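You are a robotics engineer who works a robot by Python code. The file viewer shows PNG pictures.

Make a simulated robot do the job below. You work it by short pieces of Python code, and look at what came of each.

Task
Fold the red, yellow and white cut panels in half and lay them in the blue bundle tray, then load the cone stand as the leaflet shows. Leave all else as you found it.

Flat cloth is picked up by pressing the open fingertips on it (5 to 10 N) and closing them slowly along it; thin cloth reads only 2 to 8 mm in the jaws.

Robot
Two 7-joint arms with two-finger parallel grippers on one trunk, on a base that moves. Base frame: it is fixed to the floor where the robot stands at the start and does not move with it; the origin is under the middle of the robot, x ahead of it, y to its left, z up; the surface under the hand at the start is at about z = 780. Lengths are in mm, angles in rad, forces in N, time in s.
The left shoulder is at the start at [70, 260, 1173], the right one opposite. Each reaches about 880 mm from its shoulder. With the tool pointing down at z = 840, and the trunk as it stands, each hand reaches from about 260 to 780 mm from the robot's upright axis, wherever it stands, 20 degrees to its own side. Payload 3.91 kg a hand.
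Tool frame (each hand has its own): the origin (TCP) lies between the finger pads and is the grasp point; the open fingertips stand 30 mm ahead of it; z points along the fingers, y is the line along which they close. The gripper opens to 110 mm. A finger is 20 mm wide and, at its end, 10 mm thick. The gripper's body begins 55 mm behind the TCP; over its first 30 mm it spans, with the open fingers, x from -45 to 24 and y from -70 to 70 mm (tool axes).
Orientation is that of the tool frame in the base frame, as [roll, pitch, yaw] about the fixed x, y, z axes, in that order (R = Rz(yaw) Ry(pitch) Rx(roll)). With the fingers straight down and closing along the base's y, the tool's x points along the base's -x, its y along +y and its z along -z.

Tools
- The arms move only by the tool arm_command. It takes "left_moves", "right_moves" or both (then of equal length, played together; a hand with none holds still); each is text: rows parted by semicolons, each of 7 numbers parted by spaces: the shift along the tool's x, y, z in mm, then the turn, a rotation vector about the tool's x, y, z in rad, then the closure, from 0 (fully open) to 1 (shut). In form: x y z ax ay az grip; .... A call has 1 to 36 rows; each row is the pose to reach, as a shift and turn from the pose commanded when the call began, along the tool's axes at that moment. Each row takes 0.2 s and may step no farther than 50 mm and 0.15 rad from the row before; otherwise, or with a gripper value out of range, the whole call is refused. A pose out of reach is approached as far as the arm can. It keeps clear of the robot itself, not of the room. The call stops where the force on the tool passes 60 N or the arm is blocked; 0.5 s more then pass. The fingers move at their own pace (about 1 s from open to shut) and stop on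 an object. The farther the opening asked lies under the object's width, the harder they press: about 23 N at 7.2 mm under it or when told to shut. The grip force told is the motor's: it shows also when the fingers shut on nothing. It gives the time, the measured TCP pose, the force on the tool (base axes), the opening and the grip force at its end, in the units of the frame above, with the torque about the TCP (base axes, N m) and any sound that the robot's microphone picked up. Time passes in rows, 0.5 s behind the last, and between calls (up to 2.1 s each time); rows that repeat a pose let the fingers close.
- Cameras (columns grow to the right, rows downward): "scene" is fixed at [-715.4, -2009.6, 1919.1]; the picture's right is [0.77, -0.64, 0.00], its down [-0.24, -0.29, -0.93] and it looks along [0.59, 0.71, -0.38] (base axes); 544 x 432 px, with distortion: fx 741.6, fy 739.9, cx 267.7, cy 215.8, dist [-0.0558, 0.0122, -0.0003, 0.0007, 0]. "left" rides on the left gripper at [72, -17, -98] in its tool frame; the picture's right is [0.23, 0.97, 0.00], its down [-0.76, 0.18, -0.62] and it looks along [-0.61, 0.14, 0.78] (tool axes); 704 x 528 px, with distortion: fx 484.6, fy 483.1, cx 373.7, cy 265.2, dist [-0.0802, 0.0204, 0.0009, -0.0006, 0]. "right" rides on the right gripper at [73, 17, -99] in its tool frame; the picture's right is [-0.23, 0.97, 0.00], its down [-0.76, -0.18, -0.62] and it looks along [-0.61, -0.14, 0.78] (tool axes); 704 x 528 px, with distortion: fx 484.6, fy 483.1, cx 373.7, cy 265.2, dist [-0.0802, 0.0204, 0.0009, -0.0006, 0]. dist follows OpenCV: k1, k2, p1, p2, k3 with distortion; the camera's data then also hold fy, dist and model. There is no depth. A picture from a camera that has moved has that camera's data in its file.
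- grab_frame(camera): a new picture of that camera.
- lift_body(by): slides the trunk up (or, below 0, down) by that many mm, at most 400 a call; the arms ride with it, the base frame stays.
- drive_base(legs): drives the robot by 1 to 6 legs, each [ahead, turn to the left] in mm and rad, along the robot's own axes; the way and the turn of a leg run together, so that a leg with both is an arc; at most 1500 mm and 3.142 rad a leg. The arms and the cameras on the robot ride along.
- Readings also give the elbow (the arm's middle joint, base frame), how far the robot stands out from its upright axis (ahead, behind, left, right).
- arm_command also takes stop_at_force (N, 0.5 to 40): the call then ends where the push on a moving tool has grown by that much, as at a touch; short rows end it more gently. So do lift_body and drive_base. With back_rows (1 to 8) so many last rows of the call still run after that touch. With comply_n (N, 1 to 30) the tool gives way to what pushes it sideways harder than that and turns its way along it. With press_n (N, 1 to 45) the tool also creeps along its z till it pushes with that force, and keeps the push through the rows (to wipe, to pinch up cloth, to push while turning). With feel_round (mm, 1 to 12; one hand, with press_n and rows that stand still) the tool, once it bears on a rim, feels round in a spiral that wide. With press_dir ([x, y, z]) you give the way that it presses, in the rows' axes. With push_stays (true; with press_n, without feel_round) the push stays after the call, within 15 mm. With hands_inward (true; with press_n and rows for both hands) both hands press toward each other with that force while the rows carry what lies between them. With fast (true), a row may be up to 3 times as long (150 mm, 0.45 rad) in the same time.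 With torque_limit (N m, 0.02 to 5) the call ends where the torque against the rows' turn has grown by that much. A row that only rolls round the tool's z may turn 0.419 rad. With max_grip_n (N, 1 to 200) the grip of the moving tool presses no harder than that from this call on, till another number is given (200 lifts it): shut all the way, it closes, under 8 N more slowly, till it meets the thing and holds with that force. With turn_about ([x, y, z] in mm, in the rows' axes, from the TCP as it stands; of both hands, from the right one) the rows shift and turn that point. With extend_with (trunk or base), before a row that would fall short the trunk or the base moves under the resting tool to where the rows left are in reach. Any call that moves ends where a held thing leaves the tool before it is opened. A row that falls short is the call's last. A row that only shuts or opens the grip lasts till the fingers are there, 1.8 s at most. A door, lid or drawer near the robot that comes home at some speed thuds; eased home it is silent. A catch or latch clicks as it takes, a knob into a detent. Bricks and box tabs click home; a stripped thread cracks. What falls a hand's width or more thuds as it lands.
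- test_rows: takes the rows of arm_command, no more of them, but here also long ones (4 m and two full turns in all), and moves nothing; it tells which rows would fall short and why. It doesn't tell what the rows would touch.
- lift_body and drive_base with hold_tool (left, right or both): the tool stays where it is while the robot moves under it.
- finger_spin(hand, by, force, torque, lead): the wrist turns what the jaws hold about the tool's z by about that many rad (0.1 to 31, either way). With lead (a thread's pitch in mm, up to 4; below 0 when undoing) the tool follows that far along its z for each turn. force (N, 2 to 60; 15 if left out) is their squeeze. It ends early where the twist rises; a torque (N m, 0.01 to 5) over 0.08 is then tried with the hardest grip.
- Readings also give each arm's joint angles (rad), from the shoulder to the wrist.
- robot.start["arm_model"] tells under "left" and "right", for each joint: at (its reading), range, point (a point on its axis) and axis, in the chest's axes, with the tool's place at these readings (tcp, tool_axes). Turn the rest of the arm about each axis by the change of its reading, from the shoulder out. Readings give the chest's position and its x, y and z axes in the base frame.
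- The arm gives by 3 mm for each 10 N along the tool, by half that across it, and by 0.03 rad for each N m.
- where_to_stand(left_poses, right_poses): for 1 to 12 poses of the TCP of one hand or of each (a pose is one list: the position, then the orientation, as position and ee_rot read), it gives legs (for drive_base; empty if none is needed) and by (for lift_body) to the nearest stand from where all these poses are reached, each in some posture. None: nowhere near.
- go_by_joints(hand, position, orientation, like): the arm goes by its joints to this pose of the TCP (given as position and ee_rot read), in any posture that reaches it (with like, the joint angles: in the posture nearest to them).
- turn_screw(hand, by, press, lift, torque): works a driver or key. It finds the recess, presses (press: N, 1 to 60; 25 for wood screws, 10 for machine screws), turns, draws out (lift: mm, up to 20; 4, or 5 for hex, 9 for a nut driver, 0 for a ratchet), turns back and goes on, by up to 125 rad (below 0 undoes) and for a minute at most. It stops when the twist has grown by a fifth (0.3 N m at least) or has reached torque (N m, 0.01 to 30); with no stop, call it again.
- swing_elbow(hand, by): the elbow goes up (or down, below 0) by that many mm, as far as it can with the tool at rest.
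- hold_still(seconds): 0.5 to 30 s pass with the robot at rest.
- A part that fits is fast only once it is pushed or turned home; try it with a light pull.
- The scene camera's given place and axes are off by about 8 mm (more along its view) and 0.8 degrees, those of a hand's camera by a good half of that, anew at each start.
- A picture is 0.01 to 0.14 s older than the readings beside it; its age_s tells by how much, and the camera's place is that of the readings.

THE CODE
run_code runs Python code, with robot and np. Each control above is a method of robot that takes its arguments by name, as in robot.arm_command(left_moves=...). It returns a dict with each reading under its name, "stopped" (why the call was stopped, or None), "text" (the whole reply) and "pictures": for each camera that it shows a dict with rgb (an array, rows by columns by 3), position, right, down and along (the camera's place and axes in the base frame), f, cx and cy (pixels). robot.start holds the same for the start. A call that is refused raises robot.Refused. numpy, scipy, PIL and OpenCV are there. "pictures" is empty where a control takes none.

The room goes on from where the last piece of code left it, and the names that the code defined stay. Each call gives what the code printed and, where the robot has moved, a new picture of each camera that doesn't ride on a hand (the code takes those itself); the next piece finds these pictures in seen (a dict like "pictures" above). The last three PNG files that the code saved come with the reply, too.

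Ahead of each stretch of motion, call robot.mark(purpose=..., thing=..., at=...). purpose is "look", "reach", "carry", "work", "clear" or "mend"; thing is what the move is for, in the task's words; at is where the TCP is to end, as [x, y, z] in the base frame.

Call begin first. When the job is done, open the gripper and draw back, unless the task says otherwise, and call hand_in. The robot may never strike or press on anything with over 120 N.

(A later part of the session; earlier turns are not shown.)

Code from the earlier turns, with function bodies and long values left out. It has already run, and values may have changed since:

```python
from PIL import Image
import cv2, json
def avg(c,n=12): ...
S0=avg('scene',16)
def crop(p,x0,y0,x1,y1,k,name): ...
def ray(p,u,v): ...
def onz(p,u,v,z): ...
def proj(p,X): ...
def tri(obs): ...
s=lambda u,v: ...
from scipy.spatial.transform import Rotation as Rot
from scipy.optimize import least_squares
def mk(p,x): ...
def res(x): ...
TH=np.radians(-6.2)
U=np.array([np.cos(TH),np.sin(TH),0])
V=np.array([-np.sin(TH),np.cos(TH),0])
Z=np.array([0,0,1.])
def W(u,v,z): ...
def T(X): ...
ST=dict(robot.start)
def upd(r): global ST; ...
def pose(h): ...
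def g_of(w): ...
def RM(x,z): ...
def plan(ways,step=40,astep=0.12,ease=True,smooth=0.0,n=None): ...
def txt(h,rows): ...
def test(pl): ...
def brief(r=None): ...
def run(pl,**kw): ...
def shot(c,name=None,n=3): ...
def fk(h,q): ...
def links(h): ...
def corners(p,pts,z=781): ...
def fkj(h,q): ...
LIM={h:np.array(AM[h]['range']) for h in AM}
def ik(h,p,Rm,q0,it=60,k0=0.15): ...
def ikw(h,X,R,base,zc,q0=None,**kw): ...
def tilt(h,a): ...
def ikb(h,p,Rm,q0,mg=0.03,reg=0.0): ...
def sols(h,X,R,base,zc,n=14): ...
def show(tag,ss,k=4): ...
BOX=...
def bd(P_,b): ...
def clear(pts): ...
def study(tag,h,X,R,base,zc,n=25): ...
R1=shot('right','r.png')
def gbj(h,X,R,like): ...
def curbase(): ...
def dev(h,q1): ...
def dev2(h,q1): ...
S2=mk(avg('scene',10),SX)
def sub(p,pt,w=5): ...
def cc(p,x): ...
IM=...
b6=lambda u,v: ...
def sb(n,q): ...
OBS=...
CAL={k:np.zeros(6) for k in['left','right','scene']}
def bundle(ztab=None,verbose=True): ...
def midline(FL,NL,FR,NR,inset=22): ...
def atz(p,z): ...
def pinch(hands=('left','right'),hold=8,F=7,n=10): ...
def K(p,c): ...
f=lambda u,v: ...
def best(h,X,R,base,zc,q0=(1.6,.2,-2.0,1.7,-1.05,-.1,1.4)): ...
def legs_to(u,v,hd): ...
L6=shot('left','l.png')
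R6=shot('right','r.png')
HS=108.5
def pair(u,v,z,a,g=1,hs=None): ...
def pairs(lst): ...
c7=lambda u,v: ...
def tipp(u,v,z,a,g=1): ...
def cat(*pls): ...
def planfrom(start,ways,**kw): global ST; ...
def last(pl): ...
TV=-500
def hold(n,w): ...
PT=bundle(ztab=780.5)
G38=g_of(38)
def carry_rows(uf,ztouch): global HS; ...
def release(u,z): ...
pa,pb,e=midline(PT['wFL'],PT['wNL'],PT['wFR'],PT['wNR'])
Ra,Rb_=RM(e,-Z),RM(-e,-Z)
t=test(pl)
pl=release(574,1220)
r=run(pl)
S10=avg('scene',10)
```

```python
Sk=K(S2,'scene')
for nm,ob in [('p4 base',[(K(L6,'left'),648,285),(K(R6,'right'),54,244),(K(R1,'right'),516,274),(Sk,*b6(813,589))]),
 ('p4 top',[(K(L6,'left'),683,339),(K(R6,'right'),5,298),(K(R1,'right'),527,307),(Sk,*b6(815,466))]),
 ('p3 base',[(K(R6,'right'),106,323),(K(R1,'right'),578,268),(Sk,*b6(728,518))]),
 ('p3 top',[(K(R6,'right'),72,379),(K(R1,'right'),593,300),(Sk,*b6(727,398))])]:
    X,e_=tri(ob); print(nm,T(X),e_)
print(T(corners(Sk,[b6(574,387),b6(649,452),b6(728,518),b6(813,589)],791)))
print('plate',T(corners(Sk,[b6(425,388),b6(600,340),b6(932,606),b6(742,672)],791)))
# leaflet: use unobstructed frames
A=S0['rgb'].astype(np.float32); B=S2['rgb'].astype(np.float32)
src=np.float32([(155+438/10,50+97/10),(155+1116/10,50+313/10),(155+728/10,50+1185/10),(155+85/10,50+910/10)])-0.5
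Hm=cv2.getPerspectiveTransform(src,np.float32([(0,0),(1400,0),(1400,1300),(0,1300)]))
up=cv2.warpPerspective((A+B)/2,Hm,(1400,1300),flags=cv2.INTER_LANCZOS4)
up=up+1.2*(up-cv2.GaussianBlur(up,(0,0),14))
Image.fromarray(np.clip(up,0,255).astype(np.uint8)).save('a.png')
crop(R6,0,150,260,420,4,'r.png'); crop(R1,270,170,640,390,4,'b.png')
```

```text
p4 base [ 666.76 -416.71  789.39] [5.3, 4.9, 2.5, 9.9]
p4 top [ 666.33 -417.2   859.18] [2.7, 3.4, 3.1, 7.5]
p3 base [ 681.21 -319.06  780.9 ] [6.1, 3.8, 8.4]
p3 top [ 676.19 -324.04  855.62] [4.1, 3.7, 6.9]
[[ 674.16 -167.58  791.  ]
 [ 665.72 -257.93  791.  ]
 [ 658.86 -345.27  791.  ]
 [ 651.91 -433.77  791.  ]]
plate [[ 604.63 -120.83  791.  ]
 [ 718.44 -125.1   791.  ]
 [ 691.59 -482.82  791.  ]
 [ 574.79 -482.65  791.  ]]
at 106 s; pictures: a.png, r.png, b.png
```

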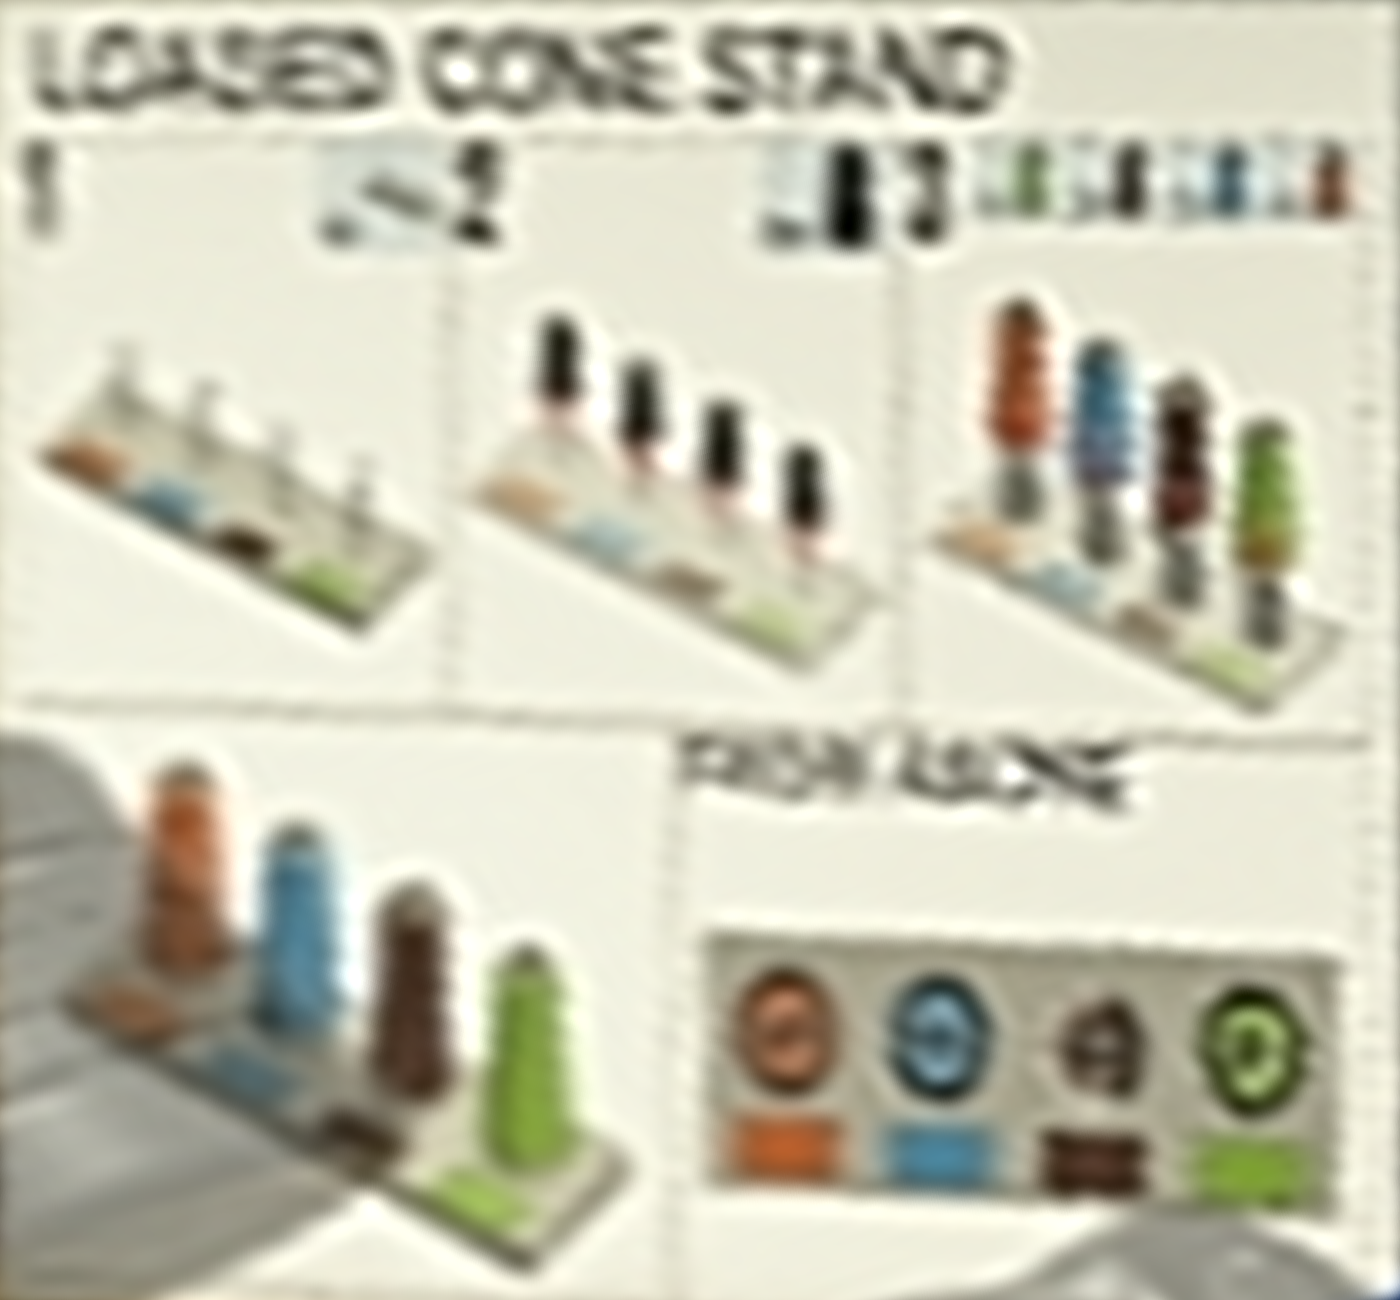

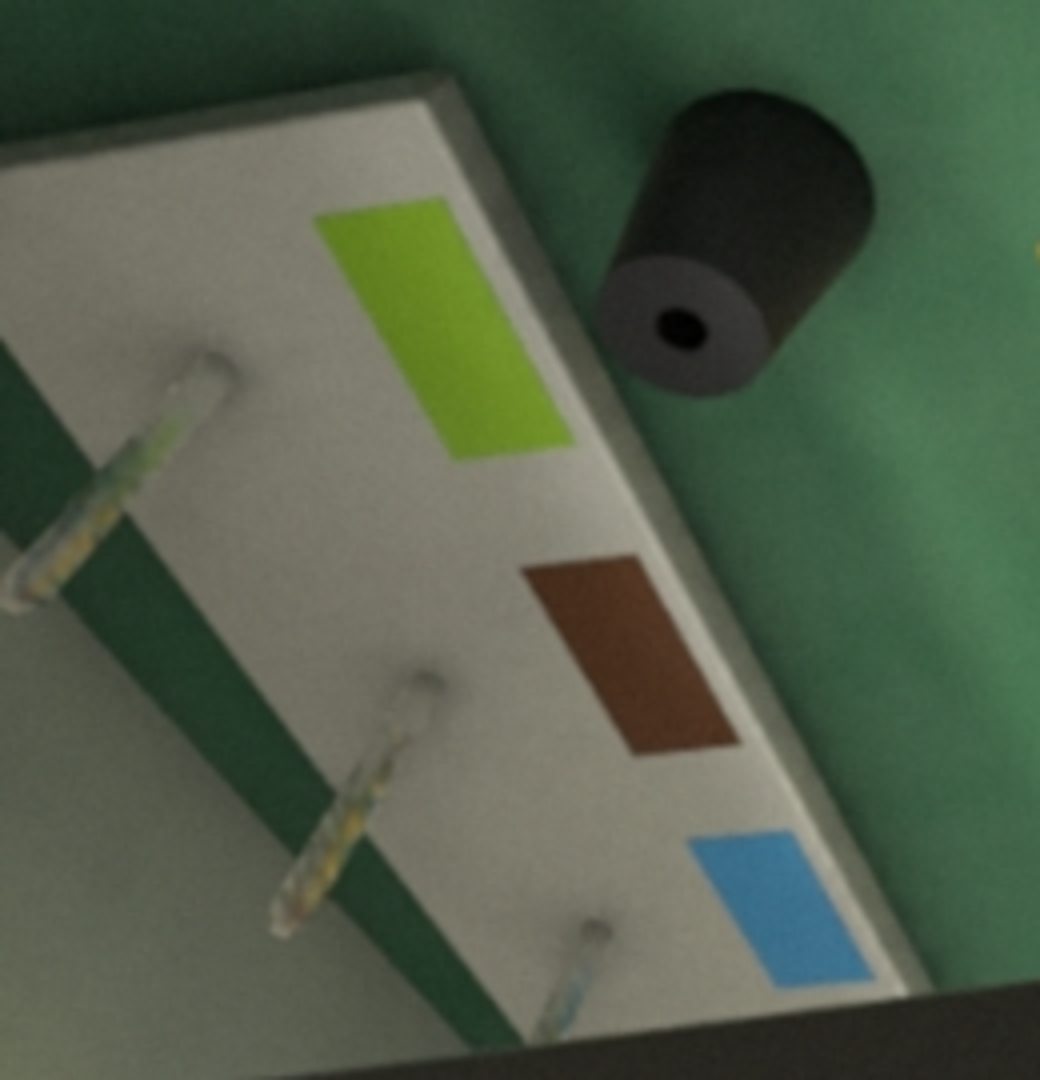

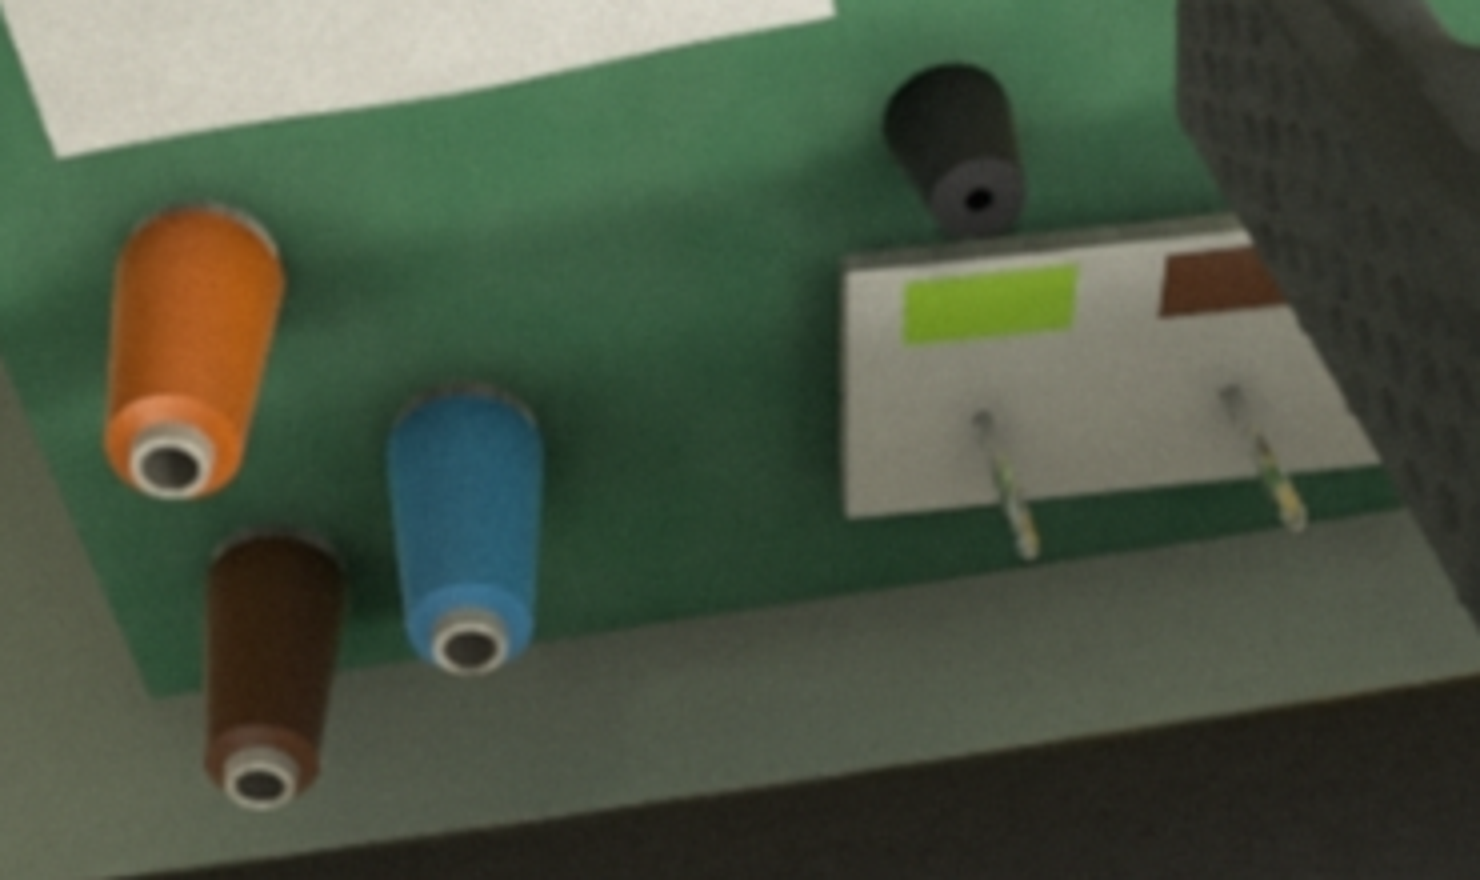

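```python
Sk=K(S10,'scene')
print('shelf',T(corners(K(S0,'scene'),[s(875,705),s(407,430),s(1170,622)],1180)), 'under',T(corners(K(S0,'scene'),[c7(648,778)],1160)))
r4=lambda u,v:((u+.5)/4-.5,150+(v+.5)/4-.5); r1=lambda u,v:(270+(u+.5)/4-.5,170+(v+.5)/4-.5)
OBS['gA']=[sb('R6',r4(443,197)),sb('R1',r1(905,283)),sb('R0',(460,277)),sb('L6',(593,298))]
OBS['gB']=[sb('R6',r4(314,218)),sb('R1',r1(903,345)),sb('R0',(458,302)),sb('L6',(631,248))][:3]
OBS['gC']=[sb('R6',r4(576,443)),sb('R1',r1(1078,264)),sb('R0',(528,276)),sb('L6',(603,241))]
OBS['gD']=[sb('R6',r4(455,462)),sb('R1',r1(1074,327)),sb('R0',(524,300)),sb('L6',(631,248))]
OBS['gA'][3]=sb('L6',(568,293)); OBS['gB'].append(sb('L6',(593,298)))
PT=bundle(ztab=780.5,verbose=False); print(CAL,[T(PT[k]) for k in['gA','gB','gC','gD']])
for nm,ob in [('p4 base',[(K(L6,'left'),648,285),(K(R6,'right'),*r4(210,378)),(K(R1,'right'),*r1(983,420)),(Sk,*b6(813,589))]),
 ('p4 top',[(K(L6,'left'),683,339),(K(R6,'right'),*r4(14,597)),(K(R1,'right'),*r1(1029,550)),(Sk,*b6(815,466))]),
 ('p3 base',[(K(R6,'right'),*r4(425,692)),(K(R1,'right'),*r1(1231,397)),(Sk,*b6(728,518))]),
 ('p3 top',[(K(R6,'right'),*r4(283,925)),(K(R1,'right'),*r1(1297,523)),(Sk,*b6(727,398))])]:
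    X,e_=tri(ob); print(nm,T(X),e_)
PIN=corners(Sk,[b6(574,387),b6(649,452),b6(728,518),b6(813,589)],792); print(T(PIN))
def side(hd,t):
    d=np.cos(hd)*U+np.sin(hd)*V; return RM(np.cos(t)*d+np.sin(t)*Z,np.sin(t)*d-np.cos(t)*Z)
BOX['shelf']=((462,-735,1155),(800,1400,1180))
BOX['table']=((149,-765,740),(770,1200,782))
def opt(h,X,R,base,zc,q0=(1.0,.5,-1.5,1.3,-0.6,0,-0.2)):
    Rb=Rot.from_euler('z',base[2]); o=np.array([base[0],base[1],zc])
    for mg in[0.6,0.45,0.3,0.15,0.04]:
        q,e,pts=ikb(h,Rb.inv().apply(X-o),(Rb.inv()*R).as_matrix(),np.array(q0),mg=mg)
        if e<1: break
    p=T(Rb.apply(pts)+o); return (mg if e<1 else 'FAIL%d'%e),q.round(2),p[3].round(),clear(p)
B,_=curbase(); d=np.radians
jobs=[('left','h3',681,-42,812,10),('left','h1',606,26,812,25),('left','h2',661,120,812,55),('left','p1',690,-150,905,0),('left','p3',675,-329,905,-10),('left','green',556,147,850,25),('left','p4',667,-418,945,-15),('left','orange',544,-679,850,-35),('right','h4',542,-420,812,15),('right','p4',667,-418,905,15),('right','orange',544,-679,850,0),('right','blue',642,-606,850,10),('right','brown',695,-693,850,0),('right','p1',690,-150,945,35),('right','p2',683,-240,945,30),('right','p3',675,-329,945,22)]
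for zc in[1050,1150]:
    print('zc',zc)
    for h,nm,u,v,z,hd in jobs: print(' ',h,nm,*opt(h,W(u,v,z),side(d(hd),d(62)),B,zc))
```

```text
shelf [[ 460.29 -734.22 1180.  ]
 [ 467.46  191.09 1180.  ]
 [ 776.45 -738.06 1180.  ]] under [[ 466.74 -728.62 1160.  ]]
{'left': array([  1.14,   3.57, -12.26,  -0.  ,   0.01,  -0.  ]), 'right': array([-2.38, -2.38, -2.75,  0.  ,  0.  , -0.01]), 'scene': array([-0.11, -0.63,  1.98, -0.01,  0.  ,  0.01])} [array([ 595.3 , -440.53,  796.07]), array([ 622.31, -442.95,  796.23]), array([ 600.7 , -381.37,  795.74]), array([ 627.87, -383.93,  795.87])]
p4 base [ 664.08 -416.54  797.01] [1.1, 1.2, 0.8, 1.5]
p4 top [ 664.1  -416.52  865.51] [1.4, 0.4, 0.3, 1.5]
p3 base [ 671.54 -326.62  796.8 ] [1.0, 0.9, 1.4]
p3 top [ 670.14 -327.72  867.33] [0.5, 0.2, 0.4]
[[ 690.58 -140.63  792.  ]
 [ 681.71 -232.4   792.  ]
 [ 674.46 -321.07  792.  ]
 [ 667.11 -410.87  792.  ]]
zc 1050
  left h3 0.6 [ 1.49  0.88 -1.82  1.56 -0.33 -0.75 -1.14] [ 278.   85. 1021.] (51, 'table', 5)
  left h1 0.6 [ 1.6   1.   -1.97  1.76 -0.53 -0.99 -0.78] [ 242.  116. 1046.] (51, 'table', 5)
  left h2 0.6 [ 1.31  0.78 -1.38  1.15 -0.87 -1.16 -0.73] [297.  58. 982.] (51, 'table', 5)
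  left p1 0.6 [ 1.46  0.77 -1.42  1.63 -0.71 -0.78 -1.15] [ 308.   53. 1023.] (67, 'shelf', 3)
  left p3 0.6 [ 1.43  0.46 -1.35  1.63 -0.82 -0.9  -1.09] [ 366.  -46. 1007.] (66, 'shelf', 4)
  left green 0.6 [ 1.52  1.34 -1.75  1.78 -0.42 -0.77 -1.13] [ 131.  173. 1038.] (89, 'table', 5)
  left p4 0.6 [ 1.67  0.27 -1.59  1.55 -0.86 -0.77 -0.83] [ 387. -115. 1088.] (12, 'shelf', 3)
  left orange 0.15 [ 1.25 -0.17 -1.4   1.38 -0.53 -0.98 -1.47] [ 368. -282.  940.] (89, 'table', 5)
  right h4 0.6 [ 1.06  0.21 -1.27  1.85 -0.7  -1.39 -1.28] [ 354. -758.  874.] (30, 'table', 2)
  right p4 0.45 [ 1.45  0.15 -1.38  1.44 -0.83 -0.96 -1.07] [ 398. -733. 1010.] (65, 'shelf', 3)
  right orange 0.3 [ 1.72  0.63 -1.95  2.18 -1.17 -1.14 -0.11] [ 343. -907. 1087.] (89, 'table', 5)
  right blue 0.6 [ 1.4   0.61 -1.54  1.8  -0.62 -0.94 -1.1 ] [ 346. -899.  997.] (89, 'table', 5)
  right brown 0.6 [ 1.48  0.66 -1.64  1.61 -0.55 -0.85 -1.08] [ 338. -916. 1018.] (89, 'table', 5)
  right p1 FAIL46 [ 1.51 -0.36 -1.37  0.71 -0.49 -0.49 -1.57] [ 363. -545. 1035.] (55, 'shelf', 3)
  right p2 0.04 [ 1.56 -0.27 -1.41  0.82 -0.61 -0.57 -1.39] [ 377. -577. 1050.] (36, 'shelf', 4)
  right p3 0.3 [ 1.55 -0.04 -1.4   1.19 -0.77 -0.79 -1.17] [ 397. -659. 1046.] (28, 'shelf', 3)
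zc 1150
  left h3 0.6 [ 1.34  0.79 -1.96  1.39 -0.03 -0.71 -1.2 ] [ 292.   61. 1073.] (51, 'table', 5)
  left h1 0.6 [ 1.33  0.95 -1.97  1.61 -0.09 -1.   -1.06] [ 248.  104. 1081.] (51, 'table', 5)
  left h2 0.6 [ 1.34  0.65 -1.85  0.96 -0.71 -0.94 -0.47] [ 323.   20. 1070.] (51, 'table', 5)
  left p1 0.6 [ 1.43  0.74 -1.76  1.57 -0.31 -0.76 -1.22] [ 311.   46. 1103.] (50, 'shelf', 3)
  left p3 0.6 [ 1.42  0.45 -1.73  1.58 -0.39 -0.87 -1.16] [ 365.  -48. 1094.] (40, 'shelf', 3)
  left green 0.6 [ 1.38  1.24 -1.96  1.65 -0.01 -0.76 -1.22] [ 158.  161. 1110.] (89, 'table', 5)
  left p4 0.6 [ 1.39  0.3  -1.52  1.53 -0.57 -0.91 -1.2 ] [ 381. -104. 1084.] (24, 'shelf', 3)
  left orange 0.15 [ 1.06 -0.17 -1.53  1.27 -0.12 -0.89 -1.8 ] [ 340. -281.  973.] (89, 'table', 5)
  right h4 0.6 [ 1.04  0.23 -1.73  1.7   0.32 -1.24 -1.85] [ 342. -765.  955.] (51, 'table', 5)
  right p4 0.45 [ 1.28  0.17 -1.51  1.39 -0.42 -0.97 -1.35] [ 385. -738. 1045.] (66, 'shelf', 3)
  right orange 0.45 [ 1.43  0.74 -2.12  2.05  0.12 -1.25 -1.29] [ 315. -943. 1091.] (89, 'table', 5)
  right blue 0.6 [ 1.42  0.55 -1.97  1.68 -0.12 -0.91 -1.2 ] [ 355. -880. 1087.] (89, 'shelf', 3)
  right brown 0.6 [ 1.44  0.59 -1.97  1.49 -0.18 -0.82 -1.11] [ 349. -893. 1095.] (89, 'table', 5)
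  right p1 FAIL49 [ 1.33 -0.36 -1.42  0.69 -0.31 -0.48 -1.71] [ 354. -544. 1072.] (42, 'shelf', 3)
  right p2 0.04 [ 1.35 -0.27 -1.43  0.79 -0.39 -0.59 -1.6 ] [ 369. -577. 1076.] (33, 'shelf', 3)
  right p3 0.3 [ 1.33 -0.03 -1.44  1.18 -0.47 -0.84 -1.43] [ 389. -665. 1065.] (36, 'shelf', 3)
at 106 s; pictures: none, as the robot has not moved
```

```python
x,y,_=ST['robot x, y, heading']
jobs=[('left','h3',681,-42,812,10),('left','h1',606,26,812,25),('left','h2',661,120,812,55),('left','h2',661,120,812,62),('left','p1',687,-147,905,0),('left','p3',671,-327,905,-10),('left','green',556,147,850,25),('left','p4',664,-416,945,-15),('right','h4',542,-420,812,20),('right','p4',664,-416,905,20),('right','orange',544,-679,850,0),('right','blue',642,-606,850,10),('right','brown',695,-693,850,0),('right','p1',687,-147,945,38),('right','p2',679,-237,945,32),('right','p3',671,-327,945,25)]
for dh in[8,14]:
  for zc in[1010]:
    print('dh',dh,'zc',zc)
    for h,nm,u,v,z,hd in jobs: print(' ',h,nm,*opt(h,W(u,v,z),side(d(hd),d(62)),(x,y,TH+d(dh)),zc))
```

```text
dh 8 zc 1010
  left h3 0.6 [ 1.46  0.68 -1.6   1.44 -0.48 -0.71 -1.21] [259.  76. 974.] (51, 'table', 5)
  left h1 0.6 [ 1.59  0.82 -1.78  1.66 -0.7  -0.94 -0.78] [ 225.  111. 1008.] (51, 'table', 5)
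  left h2 0.6 [ 1.42  0.56 -1.41  0.99 -0.87 -1.11 -0.81] [287.  40. 965.] (51, 'table', 5)
  left h2 0.6 [ 1.38  0.49 -1.28  0.88 -0.85 -1.23 -0.86] [300.  18. 953.] (51, 'table', 5)
  left p1 0.6 [ 1.46  0.55 -1.25  1.48 -0.81 -0.75 -1.26] [292.  37. 981.] (72, 'shelf', 4)
  left p3 0.6 [ 1.57  0.27 -1.44  1.48 -0.83 -0.77 -1.05] [ 341.  -58. 1015.] (63, 'shelf', 4)
  left green 0.6 [ 1.56  1.12 -1.64  1.69 -0.6  -0.75 -1.08] [ 126.  171. 1006.] (89, 'table', 5)
  left p4 0.45 [ 1.65  0.09 -1.41  1.37 -0.9  -0.72 -1.01] [ 356. -124. 1044.] (21, 'shelf', 3)
  right h4 0.3 [ 1.79  0.17 -2.02  2.02 -1.17 -1.05  0.06] [ 427. -680. 1081.] (20, 'shelf', 2)
  right p4 0.6 [ 1.77  0.33 -1.74  1.64 -0.86 -0.76 -0.67] [ 425. -739. 1078.] (23, 'shelf', 2)
  right orange 0.15 [ 2.02  0.64 -2.26  2.35 -1.32 -1.07  0.32] [ 374. -860. 1132.] (65, 'shelf', 3)
  right blue 0.45 [ 1.44  0.79 -1.42  1.95 -0.92 -0.97 -0.87] [ 372. -900.  978.] (89, 'table', 5)
  right brown 0.6 [ 1.5   0.87 -1.53  1.77 -0.77 -0.89 -0.95] [ 355. -926.  994.] (89, 'table', 5)
  right p1 0.04 [ 1.57 -0.36 -1.14  0.51 -0.59 -0.5  -1.75] [ 373. -490. 1024.] (47, 'shelf', 4)
  right p2 0.3 [ 1.63 -0.05 -1.4   1.07 -0.77 -0.63 -1.22] [ 419. -596. 1037.] (30, 'shelf', 4)
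  right p3 0.45 [ 1.65  0.15 -1.41  1.38 -0.94 -0.76 -0.96] [ 431. -670. 1044.] (19, 'shelf', 3)
dh 14 zc 1010
  left h3 0.6 [ 1.44  0.51 -1.56  1.29 -0.46 -0.66 -1.29] [247.  58. 965.] (51, 'table', 5)
  left h1 0.6 [ 1.53  0.66 -1.7   1.55 -0.67 -0.91 -0.88] [210. 101. 994.] (51, 'table', 5)
  left h2 0.6 [ 1.46  0.36 -1.49  0.8  -0.77 -1.01 -0.89] [280.  11. 971.] (51, 'table', 5)
  left h2 0.6 [ 1.42  0.29 -1.36  0.67 -0.7  -1.13 -0.99] [291. -13. 961.] (51, 'table', 5)
  left p1 0.6 [ 1.49  0.39 -1.31  1.34 -0.74 -0.68 -1.32] [276.  21. 989.] (74, 'shelf', 4)
  left p3 0.45 [ 1.58  0.12 -1.46  1.35 -0.75 -0.7  -1.13] [ 318.  -71. 1016.] (66, 'shelf', 3)
  left green 0.6 [ 1.5   0.95 -1.55  1.59 -0.61 -0.73 -1.14] [121. 162. 994.] (89, 'table', 5)
  left p4 0.3 [ 1.62 -0.05 -1.37  1.23 -0.83 -0.69 -1.16] [ 330. -137. 1034.] (27, 'shelf', 3)
  right h4 0.15 [ 1.87  0.18 -2.15  2.13 -1.32 -1.06  0.38] [ 444. -636. 1104.] (-8, 'shelf', 2)
  right p4 0.6 [ 1.89  0.43 -1.92  1.77 -0.86 -0.76 -0.49] [ 442. -730. 1113.] (-16, 'shelf', 2)
  right orange 0.04 [ 2.12  0.63 -2.48  2.46 -1.42 -1.12  0.62] [ 404. -815. 1155.] (26, 'shelf', 3)
  right blue 0.45 [ 1.44  0.94 -1.42  2.05 -0.99 -0.99 -0.76] [ 389. -901.  983.] (89, 'table', 5)
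  right brown 0.6 [ 1.58  1.03 -1.63  1.87 -0.78 -0.91 -0.86] [ 368. -930. 1010.] (89, 'table', 5)
  right p1 0.15 [ 1.63 -0.13 -1.39  0.81 -0.68 -0.51 -1.37] [ 419. -515. 1037.] (34, 'shelf', 3)
  right p2 0.45 [ 1.64  0.11 -1.41  1.24 -0.84 -0.69 -1.1 ] [ 449. -604. 1041.] (25, 'shelf', 4)
  right p3 0.6 [ 1.89  0.26 -1.82  1.54 -0.87 -0.63 -0.59] [ 442. -663. 1122.] (-23, 'shelf', 3)
at 106 s; pictures: none, as the robot has not moved
```

```python
robot.mark(purpose='reach',thing='black cone holder',at=W(542,-420,814).tolist())
G62=g_of(62)
pl=plan({'left':[(W(345,-350,1350),tilt('left',0.1),G62)],'right':[(W(335,-720,1350),tilt('right',0.05),g_of(80))]},step=40)
t=test(pl)
if 'fall short' not in t['text']:
    r=run(pl); brief(r)
    for h in['left','right']: print(T(links(h))[2:].round())
    if max(T(links(h))[2:,0].max() for h in['left','right'])<375:
        r=upd(robot.lift_body(by=-395)); brief(r)
        b,zc=curbase()
```

```text
every row is in reach
left uvz [ 344.77 -349.61 1349.9 ] F [-0.1, 0.1, 0.0] w 63.1 gf 0.1 elb [ 282.33 -108.14 1657.  ] q [2.36, 0.29, -1.75, 2.17, -1.2, 0.55, 1.92]
right uvz [ 335.23 -720.11 1349.9 ] F [-0.1, -0.1, 0.0] w 80.4 gf 0.1 elb [ 205.53 -938.19 1639.  ] q [2.54, 0.72, -2.02, 2.33, -1.25, 0.61, 1.55]
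t 108.6 base [-99.5, -439.6, -0.1] chest [-99.3, -441.7, 1398.8]
  > left joints allow a turn about the tool's z of: [4.887, -1.047]
  > right joints allow a turn about the tool's z of: [1.396, -4.538]
[[  93. -156. 1476.]
 [ 283. -108. 1658.]
 [ 281. -335. 1601.]
 [ 325. -349. 1539.]
 [ 331. -349. 1484.]
 [ 345. -349. 1350.]]
[[  70. -784. 1469.]
 [ 205. -938. 1640.]
 [ 278. -718. 1601.]
 [ 326. -719. 1540.]
 [ 328. -720. 1485.]
 [ 335. -720. 1350.]]
left uvz [ 345.13 -350.07  955.9 ] F [-0.1, 0.1, 0.3] w 63.1 gf 0.0 elb [ 283.32 -108.03 1263.  ] q [2.36, 0.29, -1.75, 2.17, -1.2, 0.55, 1.92]
right uvz [ 335.15 -720.32  956.  ] F [0.1, -0.1, 0.0] w 80.4 gf 0.2 elb [ 204.54 -938.4  1246.  ] q [2.54, 0.72, -2.02, 2.33, -1.25, 0.61, 1.55]
t 113.9 base [-99.5, -439.6, -0.1] chest [-99.3, -442.0, 1004.7]
at 114 s; pictures: scene
```

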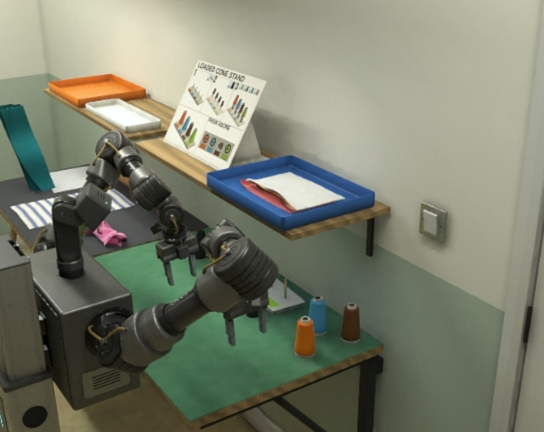

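```python
S11=avg('scene',10)
src=np.float32([(155+438/10,50+97/10),(155+1116/10,50+313/10),(155+728/10,50+1185/10),(155+85/10,50+910/10)])-0.5
def simj(h,q1,n=9):
    b,zc=curbase(); q0=np.array(ST[h+'_joint angles']); Rb=Rot.from_euler('z',b[2]); o=np.array([b[0],b[1],zc])
    for a in np.linspace(0,1,n):
        pts,Rm,_=fkj(h,q0*(1-a)+np.array(q1)*a); p=T(Rb.apply(pts)+o); print('  ',a,'elb',p[3].round(),'j5',p[4].round(),'tcp',p[7].round(),T(Rb.apply(Rm[:,2])),clear(p))
    print(dev(h,np.array(q1)))
b,zc=curbase()
Rg=side(d(-15),d(60))
for nm,X in[('pre',W(480,-400,915)),('grasp',W(542,-420,814)),('hover',W(664,-416,908)),('seat',W(664,-416,830))]:
    print(nm)
    for q,mg,p in [a for a in sols('left',X,Rg,b,zc,30) if a[0][1]<1.4][::3]: print('    ',q,round(mg,2),p[3].round(),p[4].round(),clear(p))
o_=opt('left',W(480,-400,915),Rg,b,zc,q0=(1.5,.2,-1.5,2.0,-1.0,-1.1,-0.7)); print(o_); simj('left',o_[1])
```

```text
pre
     [ 0.58 -0.29 -0.3   2.29 -0.47 -1.91 -2.67] 0.1 [ 241. -304.  721.] [ 320. -323.  940.] (-61, 'table', 2)
     [ 2.07  0.13 -1.86  2.28 -1.44 -0.76  0.4 ] 0.03 [ 353. -168. 1179.] [ 292. -371. 1081.] (47, 'shelf', 3)
     [ 2.09  0.12 -1.89  2.28 -1.41 -0.76  0.4 ] 0.06 [ 350. -170. 1185.] [ 292. -371. 1081.] (50, 'shelf', 3)
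grasp
     [ 0.65  0.12 -0.73  2.02 -0.19 -1.5  -2.39] 0.5 [ 265. -163.  718.] [ 365. -318.  863.] (-61, 'table', 2)
     [ 0.83  0.14 -1.18  1.97  1.2  -1.53  2.97] 0.03 [ 305. -164.  759.] [ 340. -379.  845.] (-62, 'table', 2)
     [ 0.89  0.12 -1.26  1.95  1.44 -1.55  2.81] 0.03 [ 317. -171.  773.] [ 339. -392.  846.] (-62, 'table', 2)
     [ 1.45  0.24 -1.47  1.95 -1.41 -1.12 -0.31] 0.06 [ 388. -125.  961.] [ 392. -358.  983.] (58, 'table', 5)
hover
     [ 0.85 -0.26 -0.4   1.59  0.57 -1.41  2.79] 0.15 [ 310. -294.  787.] [ 453. -387.  947.] (-57, 'table', 3)
     [ 0.89 -0.12 -0.34  1.6  -0.43 -1.42 -2.54] 0.28 [ 326. -243.  792.] [ 476. -321.  954.] (-52, 'table', 3)
     [ 0.87 -0.34 -0.36  1.56  0.86 -1.37  2.46] 0.06 [ 306. -322.  798.] [ 451. -409.  960.] (-46, 'table', 3)
     [ 1.38  0.22 -1.04  1.51 -1.11 -0.97 -1.14] 0.35 [ 388. -128.  951.] [ 497. -311. 1048.] (59, 'shelf', 4)
     [ 1.69  0.27 -1.57  1.55 -0.94 -0.73 -0.79] 0.53 [ 387. -117. 1051.] [ 484. -329. 1063.] (43, 'shelf', 3)
     [ 2.09  0.09 -2.28  1.59 -0.56 -0.49 -0.35] 0.29 [ 355. -177. 1177.] [ 467. -351. 1067.] (5, 'shelf', 3)
seat
     [ 0.69 -0.23 -0.37  1.58  0.33 -1.25  2.97] 0.03 [ 274. -284.  742.] [ 447. -371.  874.] (-62, 'table', 2)
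     [ 0.69 -0.29 -0.33  1.58  0.45 -1.24  2.8 ] 0.12 [ 269. -304.  745.] [ 444. -383.  878.] (-62, 'table', 2)
     [ 0.68 -0.36 -0.27  1.57  0.56 -1.21  2.62] 0.05 [ 263. -327.  750.] [ 442. -394.  884.] (-62, 'table', 2)
     [ 0.68 -0.37 -0.26  1.56  0.58 -1.2   2.58] 0.03 [ 262. -332.  752.] [ 442. -397.  886.] (-62, 'table', 2)
     [ 1.29  0.28 -1.22  1.54 -0.8  -0.97 -1.28] 0.67 [ 376. -110.  912.] [ 493. -307.  963.] (68, 'table', 2)
     [ 1.51  0.29 -1.56  1.54 -0.75 -0.85 -0.99] 0.69 [ 387. -109.  981.] [ 490. -319.  978.] (74, 'table', 5)
     [ 1.85  0.15 -2.14  1.56 -0.56 -0.66 -0.54] 0.42 [ 384. -154. 1094.] [ 480. -341.  991.] (37, 'shelf', 3)
(0.15, array([ 2.15,  0.1 , -1.96,  2.28, -1.32, -0.75,  0.4 ]), array([ 341., -177., 1203.]), (62, 'shelf', 3))
   0.0 elb [ 282. -108. 1264.] j5 [ 281. -335. 1208.] tcp [ 345. -350.  957.] [ 0.1  -0.   -0.99] (82, 'tray', 4)
   0.125 elb [ 291. -117. 1257.] j5 [ 285. -341. 1192.] tcp [ 370. -353.  942.] [ 0.22 -0.01 -0.97] (86, 'tray', 4)
   0.25 elb [ 299. -125. 1250.] j5 [ 288. -347. 1176.] tcp [ 393. -356.  931.] [ 0.34 -0.01 -0.94] (93, 'tray', 4)
   0.375 elb [ 307. -134. 1243.] j5 [ 291. -352. 1159.] tcp [ 415. -360.  923.] [ 0.45 -0.02 -0.89] (101, 'tray', 4)
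   0.5 elb [ 314. -143. 1236.] j5 [ 293. -357. 1143.] tcp [ 434. -365.  917.] [ 0.55 -0.04 -0.83] (96, 'shelf', 3)
   0.625 elb [ 322. -151. 1228.] j5 [ 293. -361. 1128.] tcp [ 450. -371.  913.] [ 0.64 -0.07 -0.76] (86, 'shelf', 2)
   0.75 elb [ 328. -160. 1220.] j5 [ 294. -365. 1112.] tcp [ 464. -379.  912.] [ 0.72 -0.11 -0.68] (78, 'shelf', 3)
   0.875 elb [ 335. -169. 1211.] j5 [ 293. -368. 1096.] tcp [ 474. -388.  913.] [ 0.79 -0.16 -0.59] (69, 'shelf', 2)
   1.0 elb [ 341. -178. 1203.] j5 [ 292. -371. 1081.] tcp [ 480. -399.  915.] [ 0.84 -0.22 -0.5 ] (62, 'shelf', 3)
(22, 30, 3)
at 114 s; pictures: none, as the robot has not moved
```

```python
def optc(h,X,R,base,zc,q0):
    # joint-centring posture
    Rb=Rot.from_euler('z',base[2]); o=np.array([base[0],base[1],zc]); p=Rb.inv().apply(X-o); Rm=(Rb.inv()*R).as_matrix()
    lo,hi=LIM[h].T; mid=(lo+hi)/2; hw=(hi-lo)/2
    def f(q):
        pts,R_,J=fkj(h,q); return np.r_[(pts[-1]-p)/3,100*cv2.Rodrigues(R_@Rm.T)[0].ravel(),0.5*((q-mid)/hw)**2]
    o_=least_squares(f,np.clip(q0,lo+.05,hi-.05),bounds=(lo,hi),max_nfev=80); q=o_.x
    P_=T(Rb.apply(fkj(h,q)[0])+o); return round(3*np.linalg.norm(o_.fun[:6])),q.round(2),round(np.minimum(q-lo,hi-q).min(),2),P_[3].round(),clear(P_)
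def zdir(R): return R.as_matrix()[:,2]
q0=np.array([1.5,.3,-1.5,1.7,-.9,-1,-.9])
for nm,u,v,z,hds in[('h4',542,-420,814,[-25,-35,-45]),('p4',664,-416,908,[-15,-25,-35]),('p3',671,-327,908,[-5,-20]),('p1',687,-147,908,[10,-5,-15]),('h3',681,-42,814,[10,0]),('h1',606,26,814,[20,5]),('h2',661,120,814,[50,60])]:
    for hd in hds:
        R=side(d(hd),d(60)); X=W(u,v,z)
        print(nm,hd,*optc('left',X,R,b,zc,q0))
        if nm[0]=='h': print('     pre',*optc('left',X-70*zdir(R)+40*Z,R,b,zc,q0))
```

```text
h4 -25 0 [ 1.46  0.4  -1.55  2.   -0.9  -1.   -0.82] 0.51 [374. -68. 965.] (58, 'table', 5)
     pre 0 [ 2.    0.32 -1.92  2.28 -1.03 -0.87 -0.14] 0.24 [ 356.  -96. 1148.] (44, 'shelf', 2)
h4 -35 0 [ 1.39  0.5  -1.49  2.   -0.68 -0.82 -1.19] 0.52 [358. -34. 945.] (58, 'table', 5)
     pre 0 [ 1.74  0.56 -1.63  2.25 -0.89 -0.76 -0.72] 0.26 [ 348.  -12. 1059.] (87, 'shelf', 2)
h4 -45 0 [ 1.38  0.55 -1.5   1.96 -0.57 -0.6  -1.39] 0.55 [348. -14. 945.] (58, 'table', 5)
     pre 0 [ 1.56  0.68 -1.43  2.19 -0.8  -0.56 -1.1 ] 0.33 [ 329.   27. 1005.] (102, 'shelf', 4)
p4 -15 0 [ 1.65  0.27 -1.5   1.54 -0.97 -0.76 -0.84] 0.5 [ 388. -116. 1037.] (45, 'shelf', 4)
p4 -25 0 [ 1.58  0.34 -1.42  1.56 -0.84 -0.64 -1.11] 0.62 [ 382.  -87. 1015.] (55, 'shelf', 3)
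p4 -35 0 [ 1.56  0.4  -1.4   1.54 -0.75 -0.45 -1.3 ] 0.72 [ 377.  -69. 1007.] (61, 'shelf', 3)
p3 -5 0 [ 1.72  0.39 -1.6   1.61 -1.04 -0.78 -0.65] 0.43 [ 374.  -71. 1058.] (38, 'shelf', 3)
p3 -20 0 [ 1.55  0.51 -1.35  1.63 -0.87 -0.64 -1.14] 0.59 [ 360.  -27. 1004.] (56, 'shelf', 4)
p1 10 0 [ 1.68  0.67 -1.53  1.59 -1.06 -0.81 -0.73] 0.41 [ 330.   22. 1039.] (41, 'shelf', 4)
p1 -5 0 [ 1.49  0.77 -1.25  1.61 -0.9  -0.65 -1.19] 0.57 [306.  57. 990.] (58, 'shelf', 3)
p1 -15 0 [ 1.38  0.8  -1.08  1.57 -0.88 -0.49 -1.43] 0.59 [296.  65. 966.] (65, 'shelf', 3)
h3 10 0 [ 1.35  0.9  -1.39  1.57 -0.62 -0.78 -1.21] 0.84 [269.  90. 954.] (58, 'table', 5)
     pre 0 [ 1.59  0.98 -1.45  1.84 -1.   -0.8  -0.83] 0.46 [ 251.  109. 1012.] (70, 'shelf', 4)
h3 0 0 [ 1.42  0.95 -1.53  1.56 -0.49 -0.55 -1.32] 0.95 [256. 103. 971.] (58, 'table', 5)
     pre 0 [ 1.53  1.08 -1.4   1.83 -0.8  -0.62 -1.13] 0.66 [ 220.  131. 1001.] (85, 'shelf', 3)
h1 20 0 [ 1.33  1.09 -1.37  1.79 -0.77 -0.92 -0.99] 0.7 [212. 133. 962.] (58, 'table', 5)
     pre 0 [ 1.81  1.1  -1.71  2.06 -1.2  -0.86 -0.44] 0.27 [ 208.  136. 1048.] (88, 'shelf', 4)
h1 5 0 [ 1.26  1.19 -1.33  1.78 -0.54 -0.63 -1.33] 0.73 [178. 151. 959.] (58, 'table', 5)
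     pre 0 [ 1.37  1.3  -1.2   2.03 -0.89 -0.64 -1.07] 0.49 [143. 169. 990.] (127, 'shelf', 4)
h2 50 0 [ 1.13  0.82 -0.88  1.28 -0.78 -1.26 -1.18] 0.69 [272.  73. 904.] (58, 'table', 5)
     pre 0 [ 1.94  0.72 -2.08  1.48 -1.35 -0.75  0.02] 0.11 [ 302.   43. 1100.] (34, 'shelf', 3)
h2 60 0 [ 1.11  0.73 -0.81  1.19 -0.71 -1.44 -1.22] 0.57 [291.  48. 893.] (49, 'table', 3)
     pre 0 [ 1.96  0.53 -2.26  1.31 -1.41 -0.58  0.22] 0.06 [ 335.  -15. 1116.] (21, 'shelf', 3)
at 114 s; pictures: none, as the robot has not moved
```

```python
Rg=side(d(-35),d(60)); Xg=atz(PT['h4'],814); Xp=Xg-75*zdir(Rg)+40*Z
o_=optc('left',Xp,Rg,b,zc,q0); print(T(Xp),o_); simj('left',o_[1],5)
robot.mark(purpose='reach',thing='black cone holder',at=Xg.tolist())
r=gbj('left',Xp,Rg,o_[1]); brief(r)
L11=shot('left','l.png',5)
```

```text
[ 488.94 -382.76  891.5 ] (0, array([ 1.75,  0.56, -1.64,  2.27, -0.9 , -0.76, -0.7 ]), np.float64(0.25), array([ 346.,  -10., 1064.]), (85, 'shelf', 2))
   0.0 elb [ 282. -108. 1264.] j5 [ 281. -335. 1208.] tcp [ 345. -350.  957.] [ 0.1  -0.   -0.99] (82, 'tray', 4)
   0.25 elb [ 313.  -83. 1217.] j5 [ 307. -313. 1173.] tcp [ 386. -377.  927.] [ 0.24 -0.22 -0.95] (83, 'tray', 4)
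   0.5 elb [ 334.  -59. 1167.] j5 [ 328. -290. 1135.] tcp [ 423. -397.  909.] [ 0.38 -0.4  -0.83] (66, 'shelf', 3)
   0.75 elb [ 346.  -35. 1115.] j5 [ 343. -268. 1093.] tcp [ 456. -401.  898.] [ 0.54 -0.51 -0.67] (61, 'shelf', 2)
   1.0 elb [ 347.  -12. 1063.] j5 [ 350. -246. 1049.] tcp [ 486. -385.  889.] [ 0.7 -0.5 -0.5] (85, 'shelf', 2)
(28, 34, 0)
left uvz [ 488.86 -382.44  892.1 ] F [-0.2, 0.3, 0.1] w 63.1 gf 0.0 elb [ 346.18  -10.68 1066.  ] q [1.76, 0.56, -1.65, 2.26, -0.9, -0.75, -0.69]
right uvz [ 334.97 -720.44  954.8 ] F [0.0, 0.0, -0.1] w 80.4 gf 0.0 elb [ 205.54 -938.29 1245.  ] q [2.54, 0.72, -2.03, 2.33, -1.25, 0.61, 1.55]
t 117.2 base [-99.5, -439.6, -0.1] chest [-99.5, -442.1, 1004.6]
at 117 s; pictures: scene, l.png
```

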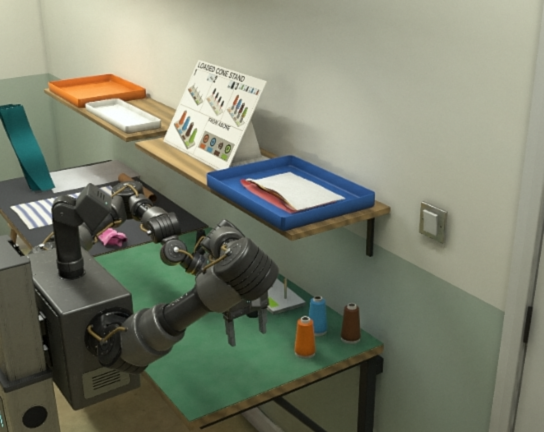

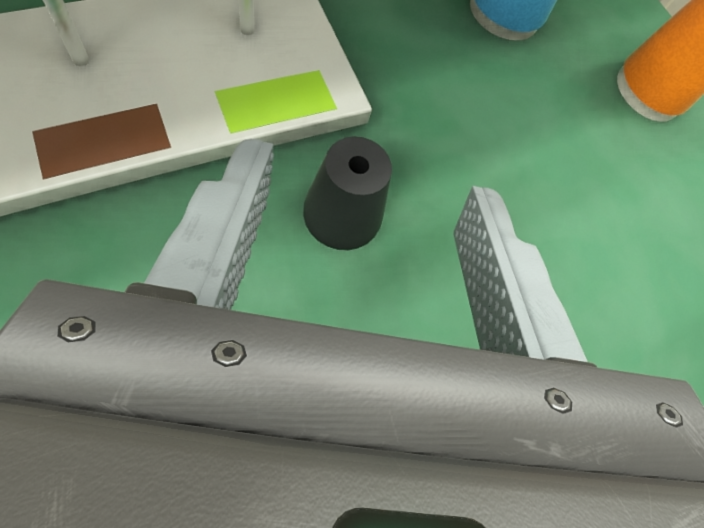

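```python
def blob(p,pt,w=14):
    g=p['rgb'].astype(np.float32).mean(2); x,y=int(round(pt[0])),int(round(pt[1]))
    a=g[y-w:y+w+1,x-w:x+w+1]; lo=np.percentile(a[w-3:w+4,w-3:w+4],30); hi=np.percentile(a,75)
    m=(a<(lo+hi)/2).astype(np.uint8); n,lab=cv2.connectedComponents(m); k=lab[w,w]
    ys,xs=np.nonzero(lab==k); return float(xs.mean()+x-w),float(ys.mean()+y-w),len(xs)
IM['L11']=('left',L11)
for k,q in dict(gA=(336,110),gB=(320,71),gC=(230,132),gD=(216,91)).items(): OBS[k].append(sb('L11',q))
for k,q,q6,l6 in [('bA',(171,148),(637,554),(626,212)),('bB',(157,104),(521,569),(654,220)),('bC',(44,178),(742,743),(673,147)),('bD',(33,131),(635,757),(700,154))]:
    OBS[k]=[sb('L11',q),sb('R6',r4(*q6))]+([sb('L6',l6)] if k!='bD' else [])
hb=blob(L11,(359,165)); print(hb); OBS['h4'].append(('L11',*hb[:2]))
PT=bundle(ztab=780.5,verbose=False); print({k:(v[:3],np.degrees(v[3:])) for k,v in CAL.items()})
for k in['gA','gB','gC','gD','bA','bB','bC','bD','h4']: print(k,T(PT[k]),[ (n,(proj(K(IM[n][1],IM[n][0]),PT[k])[0]-(u,v)).round(1).tolist()) for n,u,v in OBS[k]])
def circ(X,r,n=60): a=np.linspace(0,2*np.pi,n); return X+r*np.stack([np.cos(a),np.sin(a),0*a],1)
def overlay(p,curves,name,box=None,k=3):
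    box=box or (0,0,p['rgb'].shape[1],p['rgb'].shape[0])
    im=np.array(Image.fromarray(p['rgb']).crop(box).resize(((box[2]-box[0])*k,(box[3]-box[1])*k),Image.BICUBIC))
    for c in curves:
        uv=((proj(p,c)-box[:2]+.5)*k-.5); cv2.polylines(im,[(uv*16).astype(np.int32)],False,(255,0,0),1,cv2.LINE_AA,4)
    Image.fromarray(im).save(name)
overlay(K(L11,'left'),[circ(PT['h4'],14),circ(PT['h4'],4.2),circ(atz(PT['h4'],780),19.5),circ(W(664.1,-416.5,796),3.5),circ(W(671,-327,796),3.5)],'a.png',(20,0,420,270),4)
```

```text
(358.3951048951049, 164.493006993007, 286)
{'left': (array([  0.18,   2.86, -12.27]), array([-0.16,  0.48,  0.05])), 'right': (array([-2.07, -2.46, -2.43]), array([ 0.24,  0.03, -0.29])), 'scene': (array([-0.16, -0.48,  2.49]), array([-0.49,  0.04,  0.68]))}
gA [ 594.66 -440.64  796.14] [('R6', [0.1, 0.2]), ('R1', [0.0, -0.3]), ('R0', [-0.3, -0.4]), ('L6', [0.0, 0.2]), ('L11', [-0.4, -0.5])]
gB [ 621.77 -443.06  796.3 ] [('R6', [0.1, 0.2]), ('R1', [-0.1, 0.1]), ('R0', [-0.3, -0.1]), ('L6', [-0.0, 0.1]), ('L11', [-0.2, -0.0])]
gC [ 600.2  -381.48  795.62] [('R6', [0.2, 0.0]), ('R1', [-0.1, -0.1]), ('R0', [-0.0, -0.4]), ('L6', [0.1, 0.2]), ('L11', [-0.3, -0.6])]
gD [ 627.49 -384.    795.69] [('R6', [0.2, -0.0]), ('R1', [0.3, -0.0]), ('R0', [-0.4, -0.1]), ('L6', [0.1, 0.0]), ('L11', [-0.0, -0.2])]
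bA [ 601.92 -351.1   795.81] [('L11', [-0.5, 0.7]), ('R6', [-0.2, -0.1]), ('L6', [0.0, 0.4])]
bB [ 630.15 -353.85  795.62] [('L11', [-0.2, -0.1]), ('R6', [0.1, -0.1]), ('L6', [-0.1, 0.1])]
bC [ 608.07 -291.85  794.4 ] [('L11', [0.2, 0.2]), ('R6', [-0.6, 0.4]), ('L6', [-0.3, -0.3])]
bD [ 635.14 -294.57  795.74] [('L11', [-0.0, -0.1]), ('R6', [0.1, -0.1])]
h4 [ 541.84 -419.98  829.65] [('R0', [-0.3, -0.3]), ('R1', [0.5, 0.1]), ('S', [-0.0, 0.1]), ('L6', [-0.0, -0.1]), ('R6', [-0.1, 0.1]), ('L11', [0.3, -0.3])]
at 117 s; pictures: a.png
```

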